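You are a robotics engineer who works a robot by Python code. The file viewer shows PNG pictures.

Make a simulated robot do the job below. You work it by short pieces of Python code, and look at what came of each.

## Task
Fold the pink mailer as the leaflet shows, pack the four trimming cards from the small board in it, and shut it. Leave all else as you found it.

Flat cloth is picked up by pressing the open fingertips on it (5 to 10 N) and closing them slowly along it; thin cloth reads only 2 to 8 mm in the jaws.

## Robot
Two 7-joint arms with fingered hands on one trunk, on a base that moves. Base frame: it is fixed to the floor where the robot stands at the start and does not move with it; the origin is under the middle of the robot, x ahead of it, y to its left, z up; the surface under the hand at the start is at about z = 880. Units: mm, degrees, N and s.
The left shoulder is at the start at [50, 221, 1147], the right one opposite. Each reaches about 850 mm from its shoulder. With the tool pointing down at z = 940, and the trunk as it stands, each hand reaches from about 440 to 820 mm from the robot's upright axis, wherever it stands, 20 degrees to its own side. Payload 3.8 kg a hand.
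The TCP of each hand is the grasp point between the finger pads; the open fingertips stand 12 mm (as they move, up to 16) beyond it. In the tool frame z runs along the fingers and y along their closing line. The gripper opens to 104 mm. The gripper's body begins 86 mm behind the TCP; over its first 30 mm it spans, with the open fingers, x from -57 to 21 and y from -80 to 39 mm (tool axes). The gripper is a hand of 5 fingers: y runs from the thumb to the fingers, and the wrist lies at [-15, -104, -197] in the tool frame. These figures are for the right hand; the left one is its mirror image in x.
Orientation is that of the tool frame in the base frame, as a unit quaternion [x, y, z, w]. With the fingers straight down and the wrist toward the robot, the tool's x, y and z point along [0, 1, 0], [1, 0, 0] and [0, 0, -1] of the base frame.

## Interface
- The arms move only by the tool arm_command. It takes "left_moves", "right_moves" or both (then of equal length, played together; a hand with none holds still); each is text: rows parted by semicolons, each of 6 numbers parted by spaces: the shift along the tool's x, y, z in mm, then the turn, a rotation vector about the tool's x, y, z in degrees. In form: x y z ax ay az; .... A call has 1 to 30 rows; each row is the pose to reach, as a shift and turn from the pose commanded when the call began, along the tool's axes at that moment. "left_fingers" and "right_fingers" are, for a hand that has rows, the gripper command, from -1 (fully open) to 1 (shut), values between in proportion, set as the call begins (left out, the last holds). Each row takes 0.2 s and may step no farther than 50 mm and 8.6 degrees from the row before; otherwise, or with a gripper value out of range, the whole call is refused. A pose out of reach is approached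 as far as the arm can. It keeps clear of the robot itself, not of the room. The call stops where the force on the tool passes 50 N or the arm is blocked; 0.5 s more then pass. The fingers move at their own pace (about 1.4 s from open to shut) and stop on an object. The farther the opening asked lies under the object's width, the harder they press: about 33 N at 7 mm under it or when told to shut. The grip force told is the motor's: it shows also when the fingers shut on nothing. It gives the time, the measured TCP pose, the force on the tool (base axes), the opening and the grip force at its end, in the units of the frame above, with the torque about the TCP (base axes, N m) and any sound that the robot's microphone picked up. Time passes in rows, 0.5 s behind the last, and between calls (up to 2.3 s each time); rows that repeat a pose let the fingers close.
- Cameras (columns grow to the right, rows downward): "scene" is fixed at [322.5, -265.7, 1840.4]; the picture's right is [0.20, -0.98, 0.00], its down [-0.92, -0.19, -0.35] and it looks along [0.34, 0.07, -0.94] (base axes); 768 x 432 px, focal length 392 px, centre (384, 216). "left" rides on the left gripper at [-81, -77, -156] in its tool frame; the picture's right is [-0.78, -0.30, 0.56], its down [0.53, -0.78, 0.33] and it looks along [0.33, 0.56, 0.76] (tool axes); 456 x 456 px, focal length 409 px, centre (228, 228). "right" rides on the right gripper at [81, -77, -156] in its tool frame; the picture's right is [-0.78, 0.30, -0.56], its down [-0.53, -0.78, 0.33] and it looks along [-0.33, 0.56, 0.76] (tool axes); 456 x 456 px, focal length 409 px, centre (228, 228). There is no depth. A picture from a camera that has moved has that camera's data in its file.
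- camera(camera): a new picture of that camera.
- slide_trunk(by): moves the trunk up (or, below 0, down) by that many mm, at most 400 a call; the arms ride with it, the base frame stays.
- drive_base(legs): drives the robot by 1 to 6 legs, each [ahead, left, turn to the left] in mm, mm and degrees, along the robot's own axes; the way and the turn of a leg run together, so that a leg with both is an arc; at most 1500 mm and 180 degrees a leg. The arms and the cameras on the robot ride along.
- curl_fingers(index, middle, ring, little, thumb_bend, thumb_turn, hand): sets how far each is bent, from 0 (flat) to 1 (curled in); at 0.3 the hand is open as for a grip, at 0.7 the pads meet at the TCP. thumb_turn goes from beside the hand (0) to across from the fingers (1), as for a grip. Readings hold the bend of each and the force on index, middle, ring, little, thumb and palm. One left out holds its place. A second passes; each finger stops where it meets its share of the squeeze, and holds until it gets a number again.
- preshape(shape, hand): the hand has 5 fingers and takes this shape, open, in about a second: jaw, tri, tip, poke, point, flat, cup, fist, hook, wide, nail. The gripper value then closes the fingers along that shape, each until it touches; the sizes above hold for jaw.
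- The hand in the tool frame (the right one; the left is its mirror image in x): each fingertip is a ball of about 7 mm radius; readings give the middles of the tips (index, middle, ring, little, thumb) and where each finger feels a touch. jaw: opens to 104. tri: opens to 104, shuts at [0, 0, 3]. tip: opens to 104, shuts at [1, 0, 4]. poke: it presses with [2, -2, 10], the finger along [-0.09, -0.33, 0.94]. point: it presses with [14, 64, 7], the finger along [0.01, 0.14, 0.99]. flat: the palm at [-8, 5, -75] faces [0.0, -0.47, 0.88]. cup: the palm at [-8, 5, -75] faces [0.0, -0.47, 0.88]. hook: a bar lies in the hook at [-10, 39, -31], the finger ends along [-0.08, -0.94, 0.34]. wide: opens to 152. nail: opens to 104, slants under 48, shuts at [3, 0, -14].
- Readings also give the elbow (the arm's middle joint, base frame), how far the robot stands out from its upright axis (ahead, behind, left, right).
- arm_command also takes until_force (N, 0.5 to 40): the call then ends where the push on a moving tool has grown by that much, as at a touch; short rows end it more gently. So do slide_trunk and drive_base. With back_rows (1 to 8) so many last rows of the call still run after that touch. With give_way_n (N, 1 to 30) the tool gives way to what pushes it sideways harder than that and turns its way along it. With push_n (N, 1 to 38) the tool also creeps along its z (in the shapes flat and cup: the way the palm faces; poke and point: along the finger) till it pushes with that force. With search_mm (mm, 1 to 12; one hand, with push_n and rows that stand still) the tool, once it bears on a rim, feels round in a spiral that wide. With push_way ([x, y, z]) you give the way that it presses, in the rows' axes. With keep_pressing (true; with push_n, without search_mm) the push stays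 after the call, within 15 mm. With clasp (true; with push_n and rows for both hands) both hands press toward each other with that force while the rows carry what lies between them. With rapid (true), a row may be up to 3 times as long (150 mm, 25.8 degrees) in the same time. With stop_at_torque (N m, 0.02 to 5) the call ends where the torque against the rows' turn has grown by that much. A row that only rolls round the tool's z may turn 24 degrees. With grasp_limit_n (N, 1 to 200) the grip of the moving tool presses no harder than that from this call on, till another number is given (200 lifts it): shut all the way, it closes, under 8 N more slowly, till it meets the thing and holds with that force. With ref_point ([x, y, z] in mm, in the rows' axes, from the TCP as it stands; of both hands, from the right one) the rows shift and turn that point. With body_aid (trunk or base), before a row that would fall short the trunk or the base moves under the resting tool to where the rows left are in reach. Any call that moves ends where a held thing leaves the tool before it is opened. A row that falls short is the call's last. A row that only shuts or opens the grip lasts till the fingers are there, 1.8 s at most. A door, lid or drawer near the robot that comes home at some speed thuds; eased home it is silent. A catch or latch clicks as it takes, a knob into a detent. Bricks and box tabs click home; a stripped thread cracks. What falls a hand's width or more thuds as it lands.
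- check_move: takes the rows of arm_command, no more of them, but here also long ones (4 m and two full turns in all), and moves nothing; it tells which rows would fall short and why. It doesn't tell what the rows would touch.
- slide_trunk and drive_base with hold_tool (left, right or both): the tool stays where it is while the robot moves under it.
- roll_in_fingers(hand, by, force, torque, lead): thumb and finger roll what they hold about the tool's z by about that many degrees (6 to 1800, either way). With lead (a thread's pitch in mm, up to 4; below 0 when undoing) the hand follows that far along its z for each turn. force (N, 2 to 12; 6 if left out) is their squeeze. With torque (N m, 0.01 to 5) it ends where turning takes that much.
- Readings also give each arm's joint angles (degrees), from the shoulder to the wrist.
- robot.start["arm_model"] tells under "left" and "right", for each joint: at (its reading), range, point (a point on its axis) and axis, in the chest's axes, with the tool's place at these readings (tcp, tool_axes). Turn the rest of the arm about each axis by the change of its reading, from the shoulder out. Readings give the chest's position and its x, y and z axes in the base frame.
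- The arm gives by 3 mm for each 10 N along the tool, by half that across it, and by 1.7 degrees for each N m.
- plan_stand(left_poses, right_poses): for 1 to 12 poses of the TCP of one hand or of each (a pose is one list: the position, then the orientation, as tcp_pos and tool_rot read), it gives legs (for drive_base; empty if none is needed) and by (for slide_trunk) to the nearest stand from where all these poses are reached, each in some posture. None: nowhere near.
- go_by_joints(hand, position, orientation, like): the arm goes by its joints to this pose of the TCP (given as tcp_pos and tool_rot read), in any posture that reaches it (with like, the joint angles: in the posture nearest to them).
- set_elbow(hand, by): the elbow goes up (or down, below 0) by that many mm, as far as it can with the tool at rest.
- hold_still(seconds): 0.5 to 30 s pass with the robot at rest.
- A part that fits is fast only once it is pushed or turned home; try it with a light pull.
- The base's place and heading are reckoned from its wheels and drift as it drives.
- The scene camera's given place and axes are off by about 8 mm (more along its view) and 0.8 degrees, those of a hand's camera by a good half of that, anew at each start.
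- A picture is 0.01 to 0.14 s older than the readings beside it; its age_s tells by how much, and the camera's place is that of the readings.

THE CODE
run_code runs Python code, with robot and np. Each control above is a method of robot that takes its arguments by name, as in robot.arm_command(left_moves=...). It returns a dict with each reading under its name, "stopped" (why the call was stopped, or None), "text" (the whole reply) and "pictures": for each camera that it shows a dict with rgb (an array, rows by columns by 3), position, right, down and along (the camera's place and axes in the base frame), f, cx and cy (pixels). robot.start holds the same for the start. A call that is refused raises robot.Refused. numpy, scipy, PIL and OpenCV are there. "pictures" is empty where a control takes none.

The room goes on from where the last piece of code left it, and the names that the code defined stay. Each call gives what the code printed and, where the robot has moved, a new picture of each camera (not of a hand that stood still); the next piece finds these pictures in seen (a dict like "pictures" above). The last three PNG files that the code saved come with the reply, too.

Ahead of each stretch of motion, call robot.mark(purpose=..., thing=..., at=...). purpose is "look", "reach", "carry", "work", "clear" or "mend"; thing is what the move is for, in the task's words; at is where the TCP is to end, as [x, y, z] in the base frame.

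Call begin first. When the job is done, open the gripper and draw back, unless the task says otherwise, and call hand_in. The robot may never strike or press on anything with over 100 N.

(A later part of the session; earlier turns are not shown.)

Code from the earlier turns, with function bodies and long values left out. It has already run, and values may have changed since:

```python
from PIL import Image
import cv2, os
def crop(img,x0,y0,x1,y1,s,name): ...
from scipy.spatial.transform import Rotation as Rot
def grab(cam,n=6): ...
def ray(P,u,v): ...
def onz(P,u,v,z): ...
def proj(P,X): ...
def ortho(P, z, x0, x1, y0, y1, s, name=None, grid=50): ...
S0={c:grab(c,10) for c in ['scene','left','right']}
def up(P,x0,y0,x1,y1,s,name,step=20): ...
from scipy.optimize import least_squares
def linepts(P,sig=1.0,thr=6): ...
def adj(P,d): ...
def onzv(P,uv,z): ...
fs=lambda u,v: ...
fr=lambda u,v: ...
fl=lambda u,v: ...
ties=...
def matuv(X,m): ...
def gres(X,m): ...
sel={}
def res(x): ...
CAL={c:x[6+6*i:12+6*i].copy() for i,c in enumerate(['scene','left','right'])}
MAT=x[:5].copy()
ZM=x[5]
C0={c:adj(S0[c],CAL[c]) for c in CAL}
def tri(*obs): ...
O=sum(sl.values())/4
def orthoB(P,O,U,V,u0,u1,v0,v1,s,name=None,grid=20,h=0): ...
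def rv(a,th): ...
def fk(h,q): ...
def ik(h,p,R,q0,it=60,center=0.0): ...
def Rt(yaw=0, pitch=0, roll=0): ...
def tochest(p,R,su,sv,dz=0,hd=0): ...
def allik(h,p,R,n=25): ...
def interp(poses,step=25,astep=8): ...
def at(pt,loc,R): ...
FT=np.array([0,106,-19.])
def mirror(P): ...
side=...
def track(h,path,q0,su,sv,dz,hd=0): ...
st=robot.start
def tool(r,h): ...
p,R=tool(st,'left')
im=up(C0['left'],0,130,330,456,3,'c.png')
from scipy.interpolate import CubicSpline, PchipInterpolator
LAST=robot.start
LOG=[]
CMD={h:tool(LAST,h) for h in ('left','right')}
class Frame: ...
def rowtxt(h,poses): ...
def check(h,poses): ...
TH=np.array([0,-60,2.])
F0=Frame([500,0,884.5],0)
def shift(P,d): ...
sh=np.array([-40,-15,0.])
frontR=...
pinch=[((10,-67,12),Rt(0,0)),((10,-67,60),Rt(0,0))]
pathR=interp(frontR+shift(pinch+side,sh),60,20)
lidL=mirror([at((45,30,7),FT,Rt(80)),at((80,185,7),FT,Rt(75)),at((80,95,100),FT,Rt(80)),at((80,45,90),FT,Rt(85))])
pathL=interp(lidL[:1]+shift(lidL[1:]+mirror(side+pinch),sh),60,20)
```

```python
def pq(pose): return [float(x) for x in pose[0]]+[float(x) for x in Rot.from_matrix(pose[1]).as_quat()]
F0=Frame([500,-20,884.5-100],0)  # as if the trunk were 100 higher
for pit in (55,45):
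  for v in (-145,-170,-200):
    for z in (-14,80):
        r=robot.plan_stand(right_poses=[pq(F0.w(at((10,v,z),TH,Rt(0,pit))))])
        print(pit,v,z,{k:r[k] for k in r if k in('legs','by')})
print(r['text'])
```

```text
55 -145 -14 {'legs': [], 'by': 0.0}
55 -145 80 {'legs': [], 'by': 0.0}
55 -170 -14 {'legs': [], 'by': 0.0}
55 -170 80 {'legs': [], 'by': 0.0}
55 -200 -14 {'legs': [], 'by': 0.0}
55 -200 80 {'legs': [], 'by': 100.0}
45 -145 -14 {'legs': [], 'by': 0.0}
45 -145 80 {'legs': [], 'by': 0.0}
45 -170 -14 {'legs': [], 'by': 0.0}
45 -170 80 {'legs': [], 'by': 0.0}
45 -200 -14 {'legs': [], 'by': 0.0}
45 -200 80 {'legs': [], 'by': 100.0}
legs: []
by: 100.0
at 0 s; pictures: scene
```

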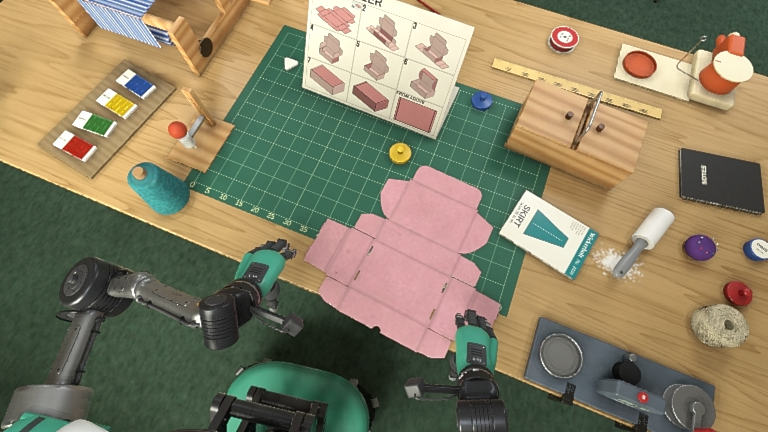

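```python
BX=Frame(O,-14.83)
def upd(r,sync=(),quiet=False):
    global LAST
    LAST=r; LOG.append(r)
    for h in sync: CMD[h]=tool(r,h)
    if not quiet: show(r)
    return r
def tips(h,r=None):
    r=r or LAST; p,R=tool(r,h); return p+np.array(r[h+'_fingertips'])@R.T
def show(r,hands=('left','right')):
    print('t',r['time_s'],'stopped:',r['stopped'],'| chest z',r['chest position'][2],'| robot',r['robot x, y, heading'])
    for k in r:
        if 'sound' in k or 'touch' in k or 'mean' in k or 'heard' in k: print('  ',k,r[k])
    for h in hands:
        p,R=tool(r,h)
        print(' ',h,'tcp(box)',BX.inv(p).round(1),'err',(BX.R.T@(p-CMD[h][0])).round(1),round(np.degrees(Rot.from_matrix(R@CMD[h][1].T).magnitude()),1),'F(box)',(BX.R.T@np.array(r[h+'_wrist_force'])).round(1),'T',(BX.R.T@np.array(r[h+'_wrist_torque'])).round(2),'open',r.get(h+'_opening'),'ff',r[h+'_finger forces'])
        print('     q',np.round(r[h+'_joint angles']).astype(int).tolist(),'tips',BX.inv(tips(h,r)).round().astype(int).tolist())
def curve(start,way,step=35,astep=7,n=None,ease=True):
    P=np.array([start[0]]+[w[0] for w in way],float); Rs=[start[1]]+[w[1] for w in way]
    W=np.array([Rot.from_matrix(R@Rs[0].T).as_rotvec() for R in Rs])
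    d=np.maximum(np.linalg.norm(np.diff(P,axis=0),axis=1)/step,[np.degrees(Rot.from_matrix(b@a.T).magnitude())/astep for a,b in zip(Rs[:-1],Rs[1:])])
    d=np.maximum(d,1e-3); t=np.r_[0,np.cumsum(d)]
    fp=PchipInterpolator(t,P); fw=PchipInterpolator(t,W)
    tt=np.linspace(0,t[-1],400); pp=fp(tt); ww=fw(tt)
    s=np.r_[0,np.cumsum(np.maximum(np.linalg.norm(np.diff(pp,axis=0),axis=1)/step,np.degrees(np.linalg.norm(np.diff(ww,axis=0),axis=1))/astep)+1e-9)]
    if n is None: n=max(1,int(np.ceil(s[-1]+(1 if ease and s[-1]>2 else 0))))
    w=np.ones(n)
    if ease and n>3: w[0]=w[-1]=.5
    ts=np.interp(np.cumsum(w)/w.sum()*s[-1],s,tt)
    return [(fp(x),Rot.from_rotvec(fw(x)).as_matrix()@Rs[0]) for x in ts]
def plan(left=None,right=None,step=35,astep=7,F=None,ease=True):
    F=F or BX; W={h:[F.w(a) for a in w] for h,w in (('left',left),('right',right)) if w}
    n=max(len(curve(CMD[h],W[h],step,astep,ease=ease)) for h in W)
    return {h:curve(CMD[h],W[h],step,astep,n,ease=ease) for h in W}
def chk(rows):
    r=robot.check_move(**{h+'_moves':rowtxt(h,rows[h]) for h in rows}); 
    t='\n'.join(l for l in r['text'].split('\n') if 'fingertips at' not in l); print(len(list(rows.values())[0]),'rows:',t); return 'short' not in t or 'would fall short' not in t
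def run(rows,quiet=False,**kw):
    r=robot.arm_command(**{h+'_moves':rowtxt(h,rows[h]) for h in rows},**kw)
    for h in rows:
        m=tool(r,h)
        if r['stopped'] or 'push_n' in kw or np.linalg.norm(m[0]-rows[h][-1][0])>12: CMD[h]=m
        else: CMD[h]=rows[h][-1]
    return upd(r,quiet=quiet)
def mark(purpose,thing,p,F=None):
    robot.mark(purpose=purpose,thing=thing,at=[float(x) for x in (F or BX).p(p)])
def Lm(pose):
    M=np.diag([-1,1,1.]); return (M@np.array(pose[0],float),M@pose[1]@M)
Lpress=Lm(at((45,30,7),FT,Rt(80)))
mark('reach','pink mailer',Lpress[0])
upd(robot.slide_trunk(by=100),sync=('left','right'))
r=upd(robot.preshape(shape='flat',hand='left'),sync=('left',))
print(r['text'])
FS=Frame([500,-20,884.5],0)
rows=plan(left=[Lm(at((45,30,130),FT,Rt(75)))],F=FS); chk(rows)
```

```text
t 1.8 stopped: None | chest z 1253.2 | robot [-0.5, 0.4, -0.0]
  left tcp(box) [-210.6 -138.3  263. ] err [0. 0. 0.] 0.0 F(box) [-0.5  0.2 -0.2] T [ 0.03 -0.02  0.04] open 103.8 ff [0.0, 0.1, 0.0, 0.0, 0.0, 0.0]
     q [76, 13, -59, 112, 42, -115, 72] tips [[-219, -80, 260], [-237, -84, 259], [-253, -88, 263], [-267, -94, 282], [-195, -195, 261]]
  right tcp(box) [162.2 -91.2 218.9] err [0. 0. 0.] 0.0 F(box) [ 0.2 -0.3 -0.4] T [-0.01 -0.01  0.01] open 103.5 ff [0.0, 0.0, 0.1, 0.0, 0.0, 0.1]
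     q [45, 119, -44, 128, 94, -44, 23] tips [[142, -37, 216], [157, -31, 215], [174, -27, 219], [189, -26, 238], [178, -149, 216]]
t 2.7 stopped: None | chest z 1253.0 | robot [-0.6, 0.4, -0.0]
  left tcp(box) [-210.8 -139.8  262.7] err [0. 0. 0.] 0.0 F(box) [-0.2  0.7 -0.4] T [-0.01  0.02 -0.02] open 0.1 ff [0.0, 0.0, 0.0, 0.0, 0.0, 0.1]
     q [76, 13, -59, 112, 42, -115, 72] tips [[-224, -49, 281], [-246, -45, 277], [-264, -60, 280], [-280, -87, 292], [-179, -76, 307]]
  right tcp(box) [162.1 -92.4 219.9] err [-0.1 -1.2  1. ] 0.1 F(box) [-0.2  0.1  0.7] T [ 0.02 -0.03  0.01] open 103.5 ff [0.0, 0.0, 0.1, 0.0, 0.0, 0.0]
     q [45, 119, -44, 128, 94, -44, 23] tips [[142, -38, 217], [157, -33, 216], [174, -28, 220], [189, -27, 239], [178, -150, 217]]
time_s: 2.7
left_tcp_pos: [429.1, -37.3, 1147.2]
left_tool_rot: [0.707, 0.708, 0.0, -0.001]
left_wrist_force: [0.7, 0.0, -0.4]
left_wrist_torque: [0.02, 0.01, -0.02]
left_opening: 0.1
left_gripper_force: 0.0
left_shape: flat
left_bend: [0.03, 0.04, 0.06, 0.08, 0.33, 0.06]
left_finger forces: [0.0, 0.0, 0.0, 0.0, 0.0, 0.1]
left_fingertips: [[-10.8, 91.3, -18.1], [9.6, 100.7, -14.6], [31.3, 90.8, -17.1], [53.6, 68.7, -29.8], [-47.3, 53.0, -44.2]]
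left_joint angles: [76.0, 13.2, -59.0, 111.7, 41.8, -115.3, 71.9]
left_elbow: [305.2, 260.3, 1178.0]
right_tcp_pos: [379.5, -409.9, 1104.4]
right_tool_rot: [0.707, 0.707, 0.001, -0.001]
right_wrist_force: [0.2, 0.2, 0.7]
right_wrist_torque: [-0.03, -0.01, 0.01]
right_opening: 103.5
right_gripper_force: 0.0
right_shape: jaw
right_bend: [0.3, 0.3, 0.3, 0.3, 0.3, 0.97]
right_finger forces: [0.0, 0.0, 0.1, 0.0, 0.0, 0.0]
right_fingertips: [[5.8, 57.6, 2.9], [-10.2, 59.2, 4.0], [-28.4, 59.3, -0.3], [-42.7, 56.5, -19.2], [-0.4, -59.5, 3.0]]
right_joint angles: [45.2, 119.0, -44.3, 127.7, 94.4, -43.9, 22.7]
right_elbow: [-42.8, -487.0, 1355.5]
trunk travel left (down, up): [-325.0, 131.0]
robot x, y, heading: [-0.6, 0.4, -0.0]
stands out: [540.0, 316.0, 331.0, 557.0]
chest position: [-16.3, 0.3, 1253.0]
chest axes: [[0.9988, 0.0, -0.0481], [0.0, 1.0, 0.0001], [0.0481, -0.0001, 0.9988]]
12 rows: every row is in reach
at 3 s; pictures: scene, right, left
```

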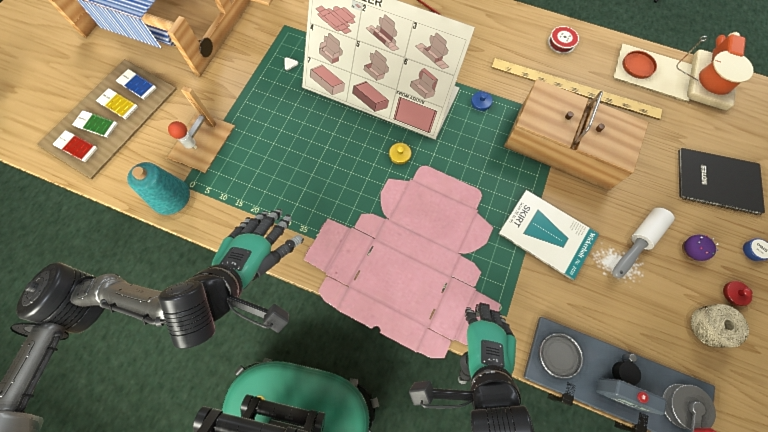

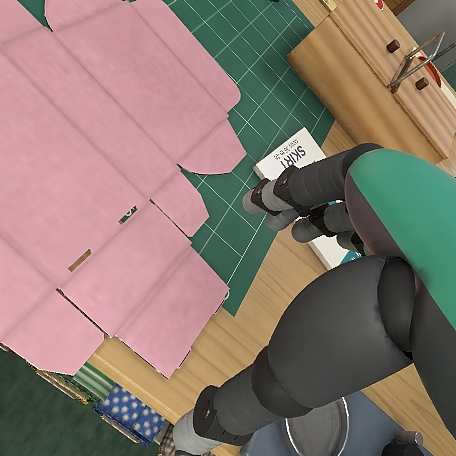

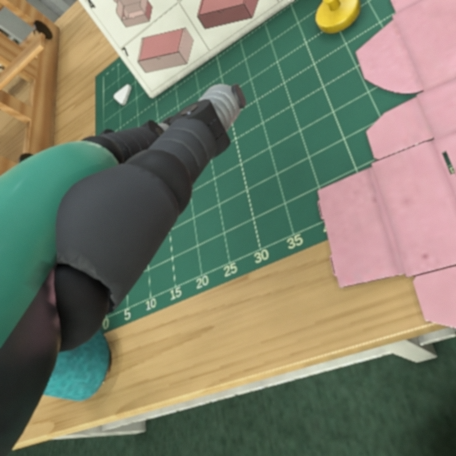

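```python
VIEWS=[dict(cam=c,P=S0[c],r=robot.start,stand=0) for c in('left','right')]
def keep(cams=('left','right'),stand=0,n=8):
    for c in cams: VIEWS.append(dict(cam=c,P=grab(c,n),r=LAST,stand=stand))
keep()
CH=np.array(LAST['chest axes']).T; CP=np.array(LAST['chest position'])
FT=np.array([-9.6,100.7,-14.6])  # right-hand middle fingertip in flat shape
FS=Frame([485,-20,884.5],0)
Lpress=Lm(at((45,35,7),FT,Rt(80)))
mark('reach','pink mailer',Lpress[0])
rows=plan(left=[Lm(at((45,35,130),FT,Rt(78)))],F=FS)
if chk(rows): run(rows)
hov=at((10,-140,105),TH,Rt(0,45))
p_,R_=FS.w(hov)
q,e,P=ik('right',CH.T@(p_-CP),CH.T@R_,[30,35,-85,120,-70,-85,92]); print(q,e,CH@P[3]+CP,p_)
```

```text
13 rows: every row is in reach
t 6.0 stopped: None | chest z 1252.9 | robot [-0.6, 0.4, -0.0]
  left tcp(box) [-380.2 -121.6  116.2] err [-0.4  0.3  0.8] 0.4 F(box) [ 0.4 -0.5  0.8] T [ 0.   -0.05 -0.04] open 0.1 ff [0.1, 0.0, 0.0, 0.0, 0.0, 0.0]
     q [56, 45, -50, 95, 89, -74, -40] tips [[-291, -90, 137], [-290, -64, 136], [-307, -48, 141], [-339, -41, 150], [-311, -132, 163]]
  right tcp(box) [162.1 -92.4 220.2] err [-0.1 -1.2  1.3] 0.1 F(box) [ 0.   0.2 -0.1] T [-0.01  0.01  0.02] open 103.5 ff [0.0, 0.1, 0.1, 0.1, 0.1, 0.0]
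     q [45, 119, -44, 128, 94, -44, 23] tips [[142, -38, 217], [157, -33, 216], [174, -28, 220], [189, -27, 239], [178, -150, 217]]
[ 29.64  35.12 -76.16 138.67 -45.87 -90.62  73.05] 0.036019305549861734 [ 145.22 -365.11 1026.8 ] [ 386.01  -30.   1033.34]
at 6 s; pictures: scene, left
```

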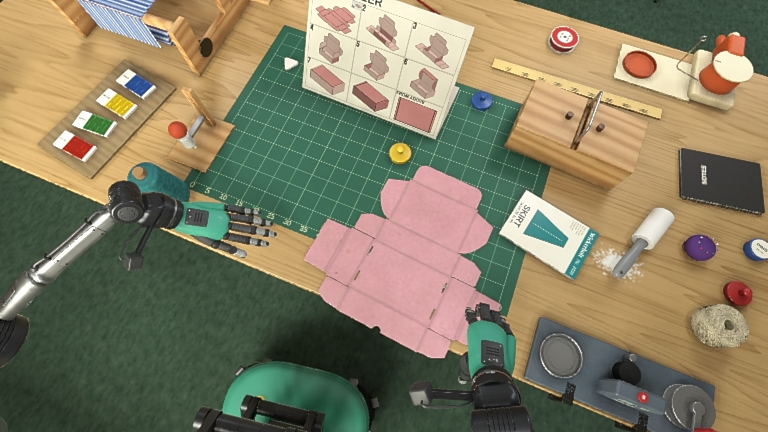

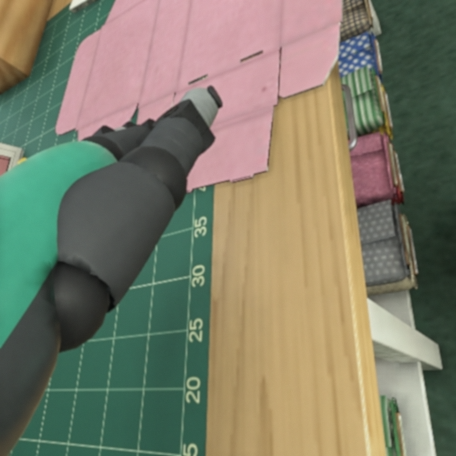

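```python
keep(('left',))
PL=adj(VIEWS[-1]['P'],CAL['left'])
for uv in ((416,270),(441,360),(400,180),(380,40),(349,110)):
    print(uv,[BX.inv(onz(PL,*uv,z)).round().tolist() for z in (0,200,400,600,800)])
for uv in ((37,360),(100,402),(150,445)):
    print('R',uv,[BX.inv(onz(C0['right'],*uv,z)).round().tolist() for z in (0,200,400,600)])
hov=at((10,-125,100),TH,Rt(0,40))
p_,R_=FS.w(hov)
q,e,P=ik('right',CH.T@(p_-CP),CH.T@R_,[35,35,-85,130,-50,-90,80]); print(q,e,CH@P[3]+CP,p_)
mark('reach','front wall of the pink mailer',at((10,-118,-14),TH,Rt(0,55))[0])
r=upd(robot.go_by_joints(hand='right',position=p_.tolist(),orientation=Rot.from_matrix(R_).as_quat().tolist(),like=q.tolist()),sync=('right',))
keep(('right',))
```

```text
(416, 270) [[-86.0, -12.0, -884.0], [-142.0, -50.0, -684.0], [-199.0, -87.0, -484.0], [-256.0, -125.0, -284.0], [-313.0, -162.0, -84.0]]
(441, 360) [[-316.0, -53.0, -884.0], [-333.0, -83.0, -684.0], [-350.0, -114.0, -484.0], [-367.0, -144.0, -284.0], [-383.0, -175.0, -84.0]]
(400, 180) [[193.0, 13.0, -884.0], [88.0, -29.0, -684.0], [-17.0, -71.0, -484.0], [-122.0, -113.0, -284.0], [-227.0, -155.0, -84.0]]
(380, 40) [[750.0, 46.0, -884.0], [549.0, -1.0, -685.0], [347.0, -49.0, -484.0], [145.0, -97.0, -284.0], [-56.0, -144.0, -84.0]]
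(349, 110) [[496.0, 161.0, -884.0], [339.0, 94.0, -685.0], [181.0, 26.0, -484.0], [23.0, -42.0, -284.0], [-134.0, -109.0, -84.0]]
R (37, 360) [[206.0, 21.0, -884.0], [188.0, -15.0, -684.0], [171.0, -51.0, -484.0], [153.0, -88.0, -284.0]]
R (100, 402) [[403.0, 43.0, -884.0], [351.0, 3.0, -684.0], [299.0, -37.0, -484.0], [248.0, -77.0, -284.0]]
R (150, 445) [[588.0, 44.0, -884.0], [504.0, 4.0, -684.0], [421.0, -36.0, -484.0], [337.0, -77.0, -284.0]]
[ 36.65  35.52 -76.34 136.72 -34.34 -92.27  75.01] 0.20045396701852553 [ 171.07 -366.85 1044.12] [ 404.68  -30.   1024.6 ]
t 9.3 stopped: None | chest z 1252.5 | robot [-0.6, 0.4, -0.0]
  left tcp(box) [-380.5 -121.5  116.2] err [-0.7  0.4  0.8] 0.4 F(box) [0.3 0.8 0.3] T [ 0.   -0.01  0.01] open 0.1 ff [0.0, 0.1, 0.0, 0.0, 0.0, 0.0]
     q [56, 45, -50, 95, 89, -74, -40] tips [[-292, -91, 137], [-290, -64, 136], [-307, -48, 141], [-340, -40, 150], [-311, -132, 163]]
  right tcp(box) [-211.7 -164.1  140.3] err [0. 0. 0.] 0.0 F(box) [-0.1  0.2  0.6] T [-0.01 -0.    0.  ] open 103.7 ff [0.0, 0.0, 0.1, 0.1, 0.0, 0.0]
     q [36, 35, -76, 137, -34, -92, 75] tips [[-229, -121, 175], [-214, -115, 175], [-196, -113, 179], [-178, -123, 191], [-200, -206, 100]]
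at 9 s; pictures: scene, right
```

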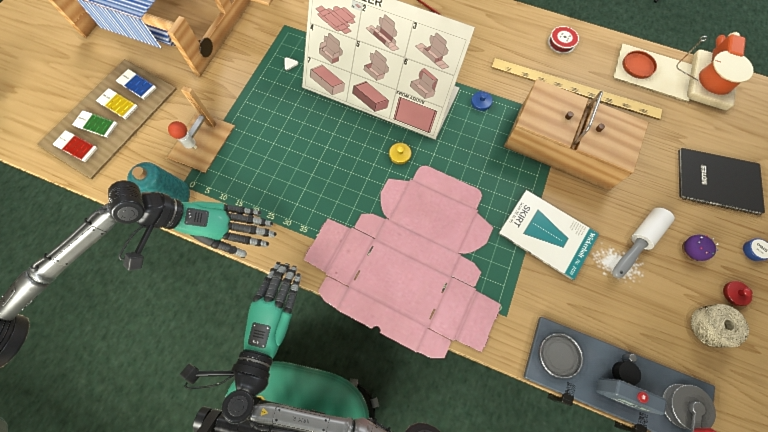

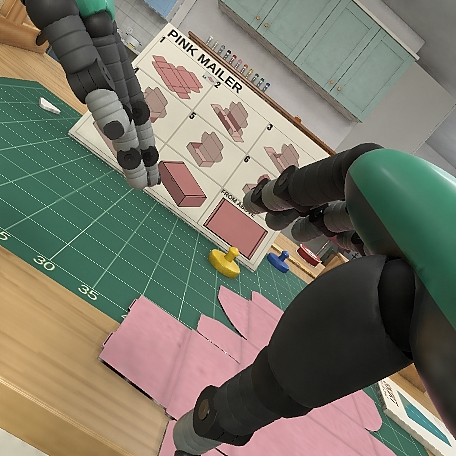

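```python
Pr=grab('right',20)
up(Pr,120,10,340,280,5,'a.png',step=1000)
up(Pr,80,240,300,456,5,'b.png')
SC1=grab('scene',12)
up(SC1,150,170,330,400,6,'c.png');
```

```text
at 9 s; pictures: a.png, b.png, c.png
```

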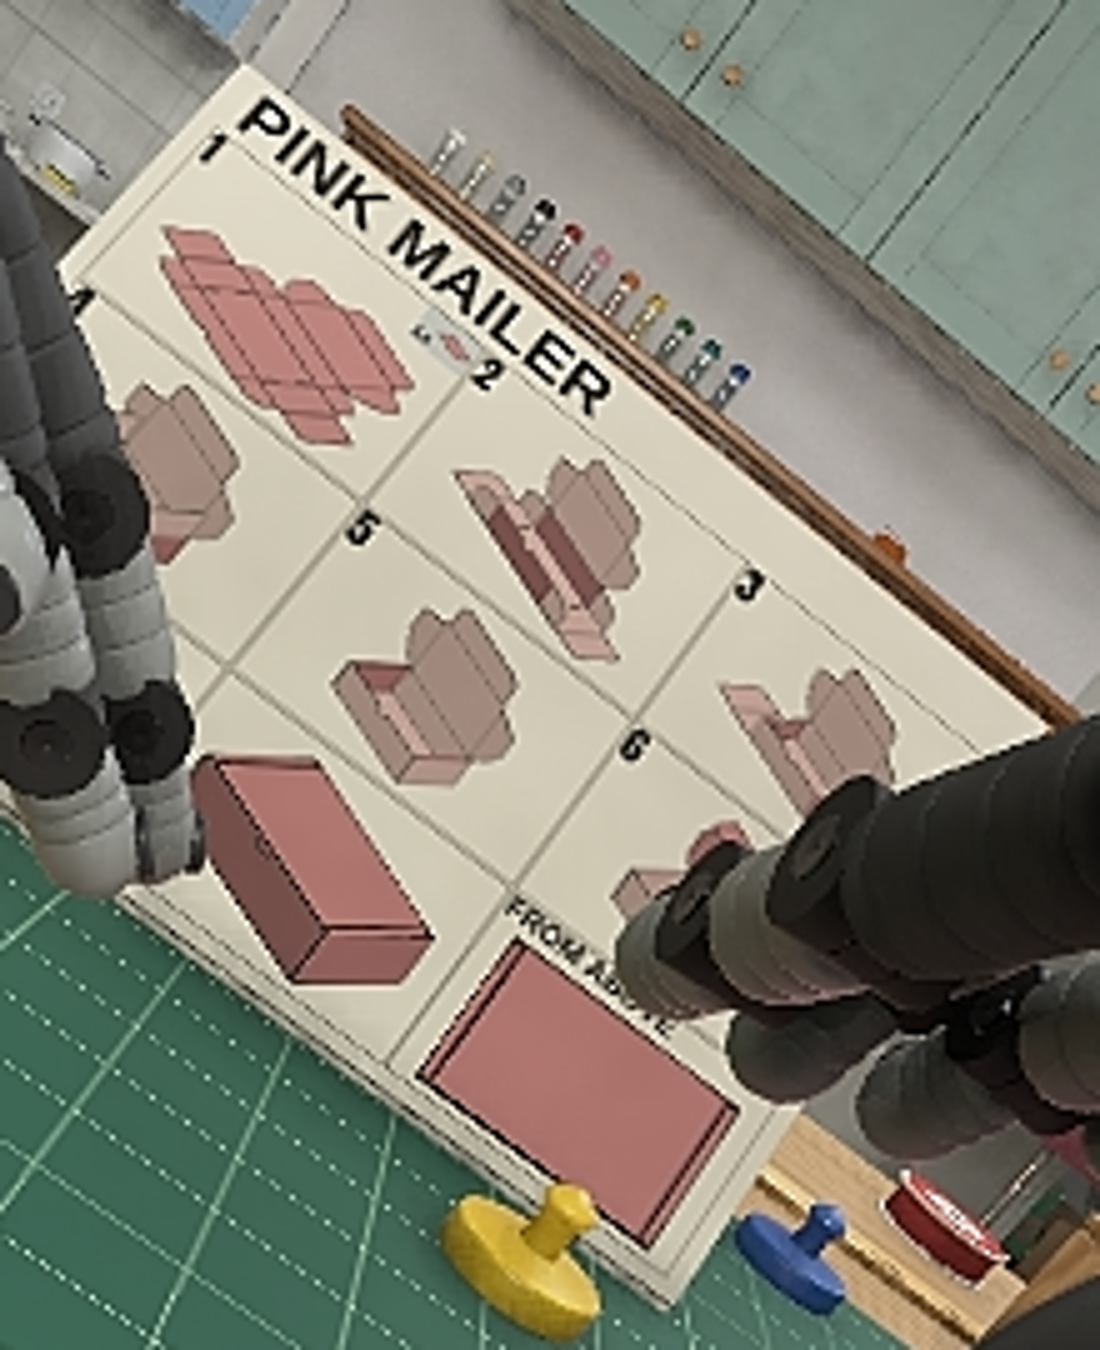

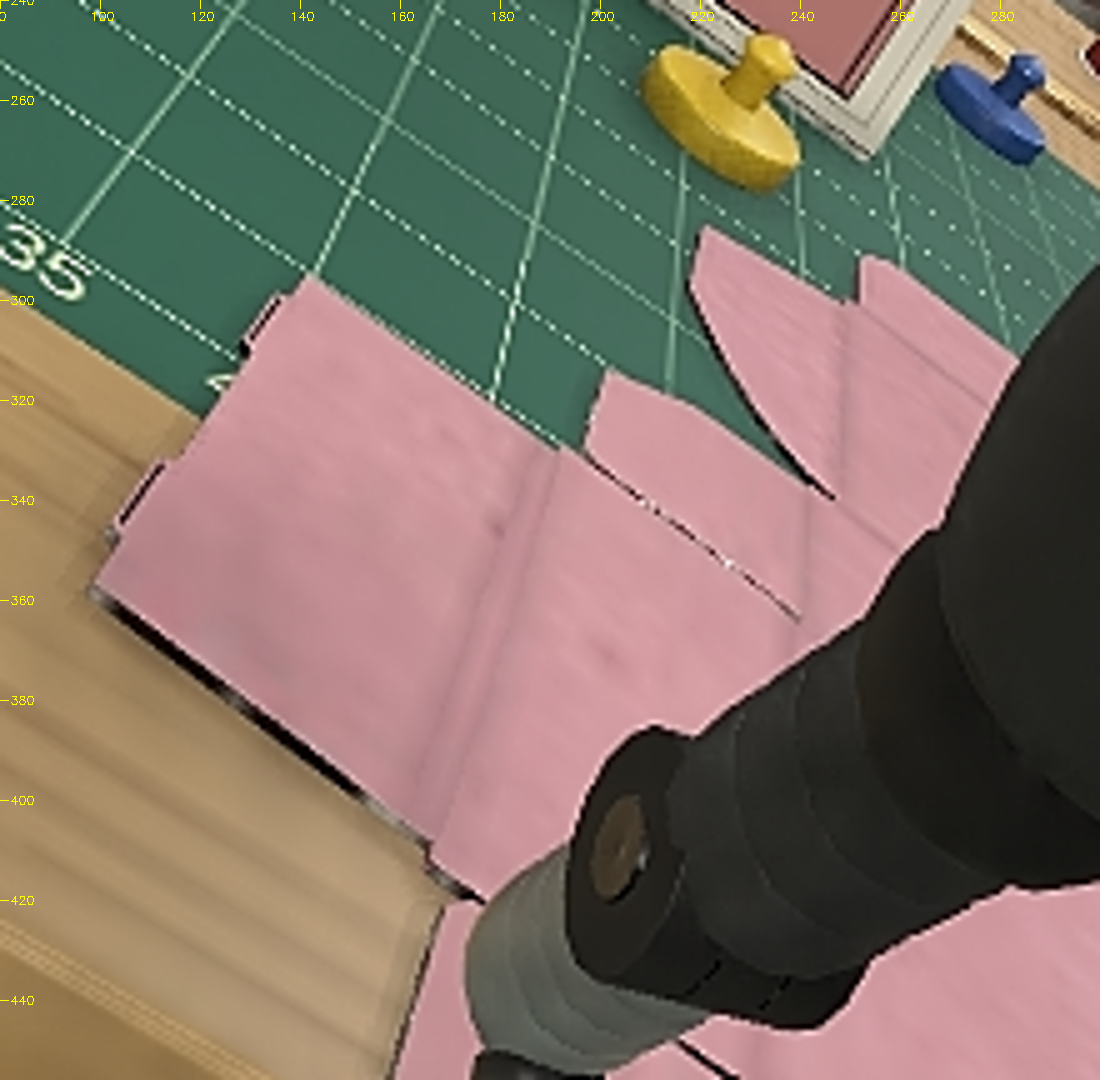

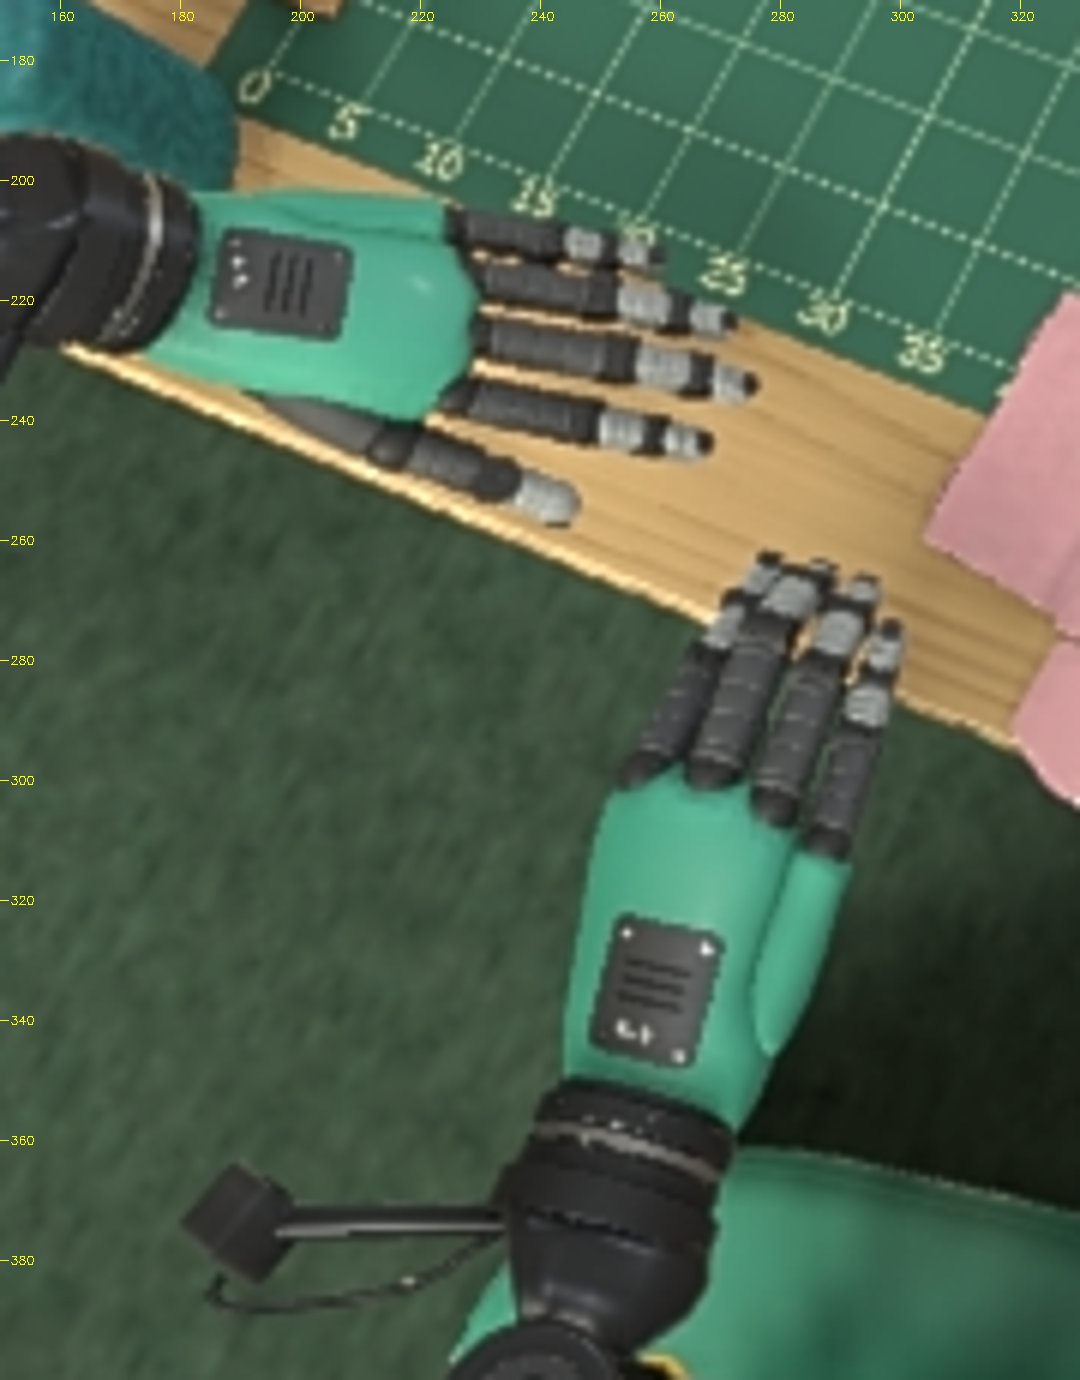

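```python
def matpts(V,cal,m,zm,T=None):
    c=V['cam']; P=V['P']
    if 'lp' not in V: V['lp']=linepts(P,1.5,2) if c=='left' else linepts(P,1.0,6)
    Q=adj(P,cal[c]); 
    if T is not None: Q=T(Q)
    X=onzv(Q,V['lp'],zm); uv=matuv(X,m)
    d=np.linalg.norm(X-Q['position'],axis=1)
    k=(d<620)&(X[:,0]>500)&(uv[:,0]>-1.7)&(uv[:,1]<6.3)&(uv[:,1]>-12.3)&((X-Q['position'])@Q['along']>0)&(abs(gres(X,m))<9)
    return V['lp'][k]
print(matuv(np.array([[650,330,0],[500,-510,0],[600,0,0]]),MAT))
for V in VIEWS: V['sel']=matpts(V,CAL,MAT,ZM); print(V['cam'],len(V['sel']))
def pixres(Q,pts,m,zm):
    X=onzv(Q,pts,zm); uv=matuv(X,m); e=uv-np.round(uv)
    g=np.stack([matuv(onzv(Q,pts+d,zm),m)-uv for d in([.5,0],[0,.5])],-1)*2
    e=e/np.linalg.norm(g,axis=2)
    return np.where(abs(e[:,0])<abs(e[:,1]),e[:,0],e[:,1])
def res(x,sc=1.):
    m=x[:5]; zm=x[5]; out=[]
    cal={c:x[6+6*i:12+6*i] for i,c in enumerate(['scene','left','right'])}
    Cs=adj(S0['scene'],cal['scene'])
    e=pixres(Cs,sel['scene'],m,zm)/.4; out.append(np.tanh(e/2)*2*np.sqrt(150/len(e)))
    for j,V in enumerate(VIEWS):
        Q=adj(V['P'],cal[V['cam']]+x[24+6*j:30+6*j])
        e=pixres(Q,V['sel'],m,zm)/.5; out.append(np.tanh(e/2/sc)*2*sc*np.sqrt(min(1,100/len(e))))
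        out.append(x[24+6*j:30+6*j]/np.array([.5,.5,.5,.08,.08,.08]))
    C={c:adj(S0[c],cal[c]) for c in cal}
    for a,b in ties:
        out.append((onz(C[a[0]],*a[1],zm+2)-onz(C[b[0]],*b[1],zm+2))[:2]/.7)
    out.append(x[6:12]/np.array([5,5,8,.5,.5,.5])); out.append(x[12:24]/np.tile([3,3,3,.3,.3,.3],2)); out.append([(zm-881)/4])
    return np.concatenate(out)
x=np.r_[MAT,ZM,CAL['scene'],CAL['left'],CAL['right'],np.zeros(6*len(VIEWS))]
for sc in (6,2,1):
    r=least_squares(res,x,args=(sc,)); x=r.x; print(r.cost,x[:6],x[6:12],x[12:18],x[18:24])
print(x[24:].reshape(-1,6))
print(np.sqrt(np.diag(np.linalg.inv(r.jac.T@r.jac)))[:24])
```

```text
[[ -2.15   7.3 ]
 [ -2.24 -10.83]
 [ -1.99   0.21]]
left 1723
right 324
left 1534
right 333
left 919
right 1365
214.16411294062314 [686.99 -23.4   -9.87  46.11  46.98 882.27] [-0.83 -1.46  2.21 -0.29  0.23 -0.89] [ 0.08  2.22  2.95  0.16 -0.3   0.17] [-3.19  2.14 -0.18  0.25  0.3   0.24]
174.96688082127676 [686.92 -23.48  -9.87  46.1   46.98 882.33] [-0.66 -1.56  2.25 -0.3   0.23 -0.89] [ 0.3   2.18  2.97  0.16 -0.32  0.17] [-3.1   2.14 -0.18  0.25  0.29  0.23]
140.0491190559507 [686.86 -23.46  -9.87  46.08  46.97 882.41] [-0.56 -1.68  2.29 -0.31  0.22 -0.9 ] [ 0.34  2.14  2.98  0.15 -0.33  0.17] [-3.03  2.08 -0.22  0.25  0.29  0.23]
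[[-0.17  0.25  0.02 -0.   -0.08 -0.  ]
 [ 0.28  0.31 -0.43  0.01  0.08 -0.05]
 [ 0.53 -0.36 -0.09  0.08  0.11  0.05]
 [-0.1  -0.24  0.21  0.02 -0.01  0.04]
 [-0.11 -0.15 -0.06 -0.   -0.   -0.05]
 [-0.33 -0.11  0.2  -0.   -0.06  0.03]]
[0.73 0.75 0.12 0.12 0.1  1.53 1.7  2.05 1.92 0.11 0.09 0.11 1.02 0.97 1.14 0.1  0.09 0.1  1.43 1.17 0.99 0.11 0.12 0.09]
at 9 s; pictures: none, as the robot has not moved
```

```python
CAL={c:x[6+6*i:12+6*i].copy() for i,c in enumerate(['scene','left','right'])}; MAT=x[:5].copy(); ZM=x[5]
C0={c:adj(S0[c],CAL[c]) for c in CAL}
zf=ZM+2
sl={'BL':(onz(C0['scene'],*fs(451,575),zf)+onz(C0['left'],*fl(801,433),zf))/2,'FL':onz(C0['scene'],*fs(373,721),zf),'BR':onz(C0['right'],*fr(514,521),zf),'FR':onz(C0['right'],*fr(354,672),zf)}
O=sum(sl.values())/4; Uv=(sl['BR']+sl['FR']-sl['BL']-sl['FL']); Uv/=np.linalg.norm(Uv); Vv=np.cross([0,0,1],Uv)
ang=np.degrees(np.arctan2(Vv[1],Vv[0])); print(O,ang)
BX=Frame(O,ang); BX0=Frame(O,ang)
tgt=BX.p([-20,-485,0]); print(tgt)
# arc leg: constant body velocity while turning
def leg(cur,tgt):
    d=np.array(tgt[:2])-np.array(cur[:2]); th=np.radians(tgt[2]-cur[2]); a=np.radians(cur[2])
    d=np.array([[np.cos(a),np.sin(a)],[-np.sin(a),np.cos(a)]])@d
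    if abs(th)>1e-4:
        A=np.array([[np.sin(th),-(1-np.cos(th))],[1-np.cos(th),np.sin(th)]])/th; d=np.linalg.solve(A,d)
    return [float(d[0]),float(d[1]),float(np.degrees(th))]
L=leg(LAST['robot x, y, heading'],[tgt[0],tgt[1],ang]); print(L)
mark('reach','front wall of the pink mailer',at((10,-118,-14),TH,Rt(0,55))[0])
r=upd(robot.drive_base(legs=[L]),sync=('left','right'))
```

```text
[ 508.42 -274.4   884.41] -14.918605269796387
[  44.92 -130.21  884.41]
[62.26633793237981, -123.94691432037521, -14.918605269796387]
t 10.8 stopped: None | chest z 1253.1 | robot [44.2, -128.3, -14.6]
  left tcp(box) [-146.8    3.9  116.2] err [0. 0. 0.] 0.0 F(box) [-0.4  0.2 -0.6] T [ 0.04 -0.03  0.  ] open 0.1 ff [0.1, 0.0, 0.0, 0.1, 0.0, 0.1]
     q [56, 45, -50, 95, 89, -74, -40] tips [[-54, 14, 136], [-45, 36, 137], [-57, 56, 142], [-86, 72, 151], [-82, -23, 163]]
  right tcp(box) [  5.4 -82.7 139. ] err [0. 0. 0.] 0.0 F(box) [0.1 0.5 0.1] T [ 0.03 -0.   -0.04] open 103.7 ff [0.0, 0.0, 0.1, 0.0, 0.0, 0.0]
     q [36, 36, -76, 137, -34, -92, 75] tips [[-1, -37, 174], [15, -35, 174], [33, -37, 177], [48, -52, 190], [6, -126, 98]]
at 11 s; pictures: scene, right, left
```

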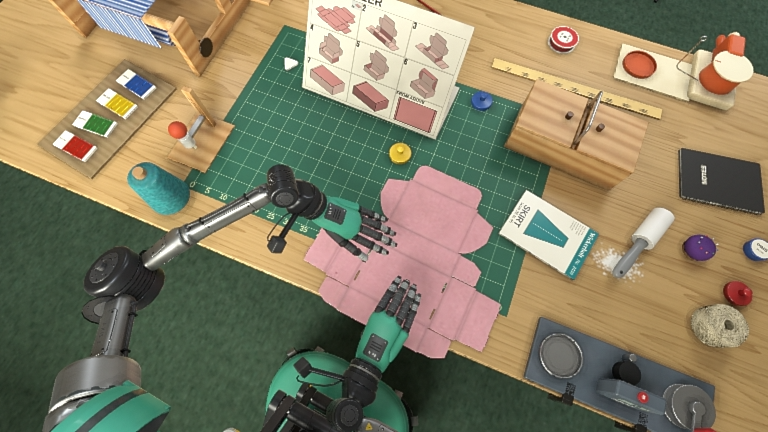

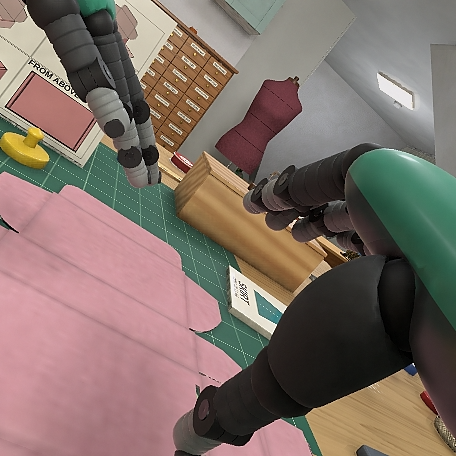

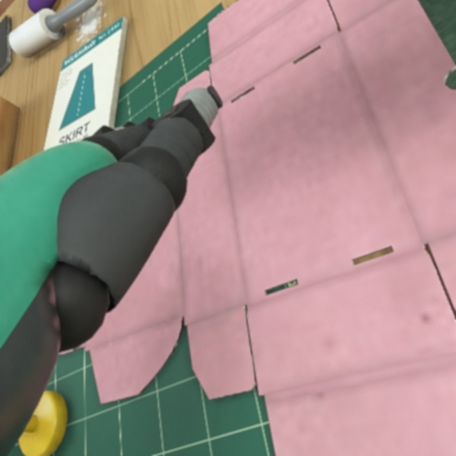

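```python
A0=dict(front=0,back=0,lid=0,tuck=0,**{k+s:0 for k in('ef','eb','side','top','inn','wing') for s in 'LR'})
def hinge(p,ax,deg):
    R=rv(np.array(ax,float),np.radians(deg)); p=np.array(p,float); T=np.eye(4); T[:3,:3]=R; T[:3,3]=p-R@p; return T
def panels(A):
    A={**A0,**A}; out={}
    def add(n,T,pts): 
        P=np.array([[a,b,0,1.] for a,b in pts]); out[n]=(P@T.T)[:,:3]
    I=np.eye(4)
    add('floor',I,[(-108,-67),(108,-67),(108,67),(-108,67)])
    Tf=hinge((0,-67,0),(-1,0,0),A['front']); Tb=hinge((0,67,0),(1,0,0),A['back'])
    add('front',Tf,[(-105.5,-67),(-105.5,-130),(-10,-130),(-7,-123),(0,-120),(7,-123),(10,-130),(105.5,-130),(105.5,-67)])
    add('back',Tb,[(-105.5,67),(-105.5,130.5),(105.5,130.5),(105.5,67)])
    Tl=Tb@hinge((0,130.5,0),(1,0,0),A['lid']); add('lid',Tl,[(-97,130.5),(-97,260.5),(97,260.5),(97,130.5)])
    Tt=Tl@hinge((0,260.5,0),(1,0,0),A['tuck']); add('tuck',Tt,[(-92.5,260.5),(-92.5,300),(-87,313),(-75,318),(75,318),(87,313),(92.5,300),(92.5,260.5)])
    for s,g in(('L',-1),('R',1)):
        m=lambda pts:[(g*a,b) for a,b in pts]
        hv=lambda u,a:hinge((g*u,0,0),(0,-g,0),a)
        ear=[(105.5,69.5),(163,69.5),(168,74),(168,112),(143,126.5),(105.5,128)]
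        add('ef'+s,Tf@hv(105.5,A['ef'+s]),m([(a,-b) for a,b in ear])); add('eb'+s,Tb@hv(105.5,A['eb'+s]),m(ear))
        add('wing'+s,Tl@hv(97,A['wing'+s]),m([(97,133),(112,137),(124,148),(135,163),(151.5,191),(151.5,236),(97,254)]))
        T1=hv(108,A['side'+s]); add('side'+s,T1,m([(108,-68.5),(172,-68.5),(172,68.5),(108,68.5)]))
        T2=T1@hv(172,A['top'+s]); add('top'+s,T2,m([(172,-64.5),(178,-64.5),(178,64.5),(172,64.5)]))
        T3=T2@hv(178,A['inn'+s]); add('inn'+s,T3,m([(178,-64.5),(240,-62),(240,-47),(243.5,-45),(243.5,-25),(240,-23),(240,23),(243.5,25),(243.5,45),(240,47),(240,62),(178,64.5)]))
        for k in(1,-1): add(f'slot{s}{k}',I,m([(99.5,22*k),(104,22*k),(104,49*k),(99.5,49*k)]))
    return out
CUR={}
def look(n=6,cams=('scene','left','right')):
    for c in cams:
        P=adj(grab(c,n),CAL[c])
        if c=='scene':
            P=dict(P); P['position']=DR@P['position']+DT
            for k in('right','down','along'): P[k]=DR@P[k]
        CUR[c]=P
DR=np.eye(3); DT=np.zeros(3)
def overlay(c,A=None,F=None,box=None,s=2,name=None,col=(0,60,255),only=None,extra=(),ticks=True):
    P=CUR[c]; F=F or BX; H,W=P['rgb'].shape[:2]; x0,y0,x1,y1=box or (0,0,W,H)
    im=np.array(Image.fromarray(P['rgb'][y0:y1,x0:x1]).resize(((x1-x0)*s,(y1-y0)*s),Image.BICUBIC))
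    if ticks:
        for x in range((x0+19)//20*20,x1,20): cv2.line(im,((x-x0)*s,0),((x-x0)*s,6),(255,255,0),1); cv2.putText(im,str(x),((x-x0)*s-10,18),0,.35,(255,255,0),1)
        for y in range((y0+19)//20*20,y1,20): cv2.line(im,(0,(y-y0)*s),(6,(y-y0)*s),(255,255,0),1); cv2.putText(im,str(y),(8,(y-y0)*s+4),0,.35,(255,255,0),1)
    if A is not None:
        for n,pts in panels(A).items():
            if only and not any(n.startswith(o) for o in only): continue
            X=F.p(pts)
            for a,b in zip(X,np.roll(X,-1,0)):
                if min((a-P['position'])@P['along'],(b-P['position'])@P['along'])<15: continue
                uv=((proj(P,np.array([a,b]))-[x0,y0])*s-.5)*16
                cv2.line(im,tuple(int(v) for v in uv[0]),tuple(int(v) for v in uv[1]),col,1,cv2.LINE_AA,4)
    for X in extra:
        uv=(proj(P,X)-[x0,y0])*s; cv2.drawMarker(im,(int(uv[0]),int(uv[1])),(255,0,0),0,8,1)
    if name: Image.fromarray(im).save(name)
    return im
SB=(290,120,530,380)
look()
overlay('left',{},s=3,name='a.png'); overlay('right',{},s=2,name='b.png'); overlay('scene',{},box=SB,s=4,name='c.png',extra=np.r_[tips('left'),tips('right')]);
```

```text
at 11 s; pictures: a.png, b.png, c.png
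```

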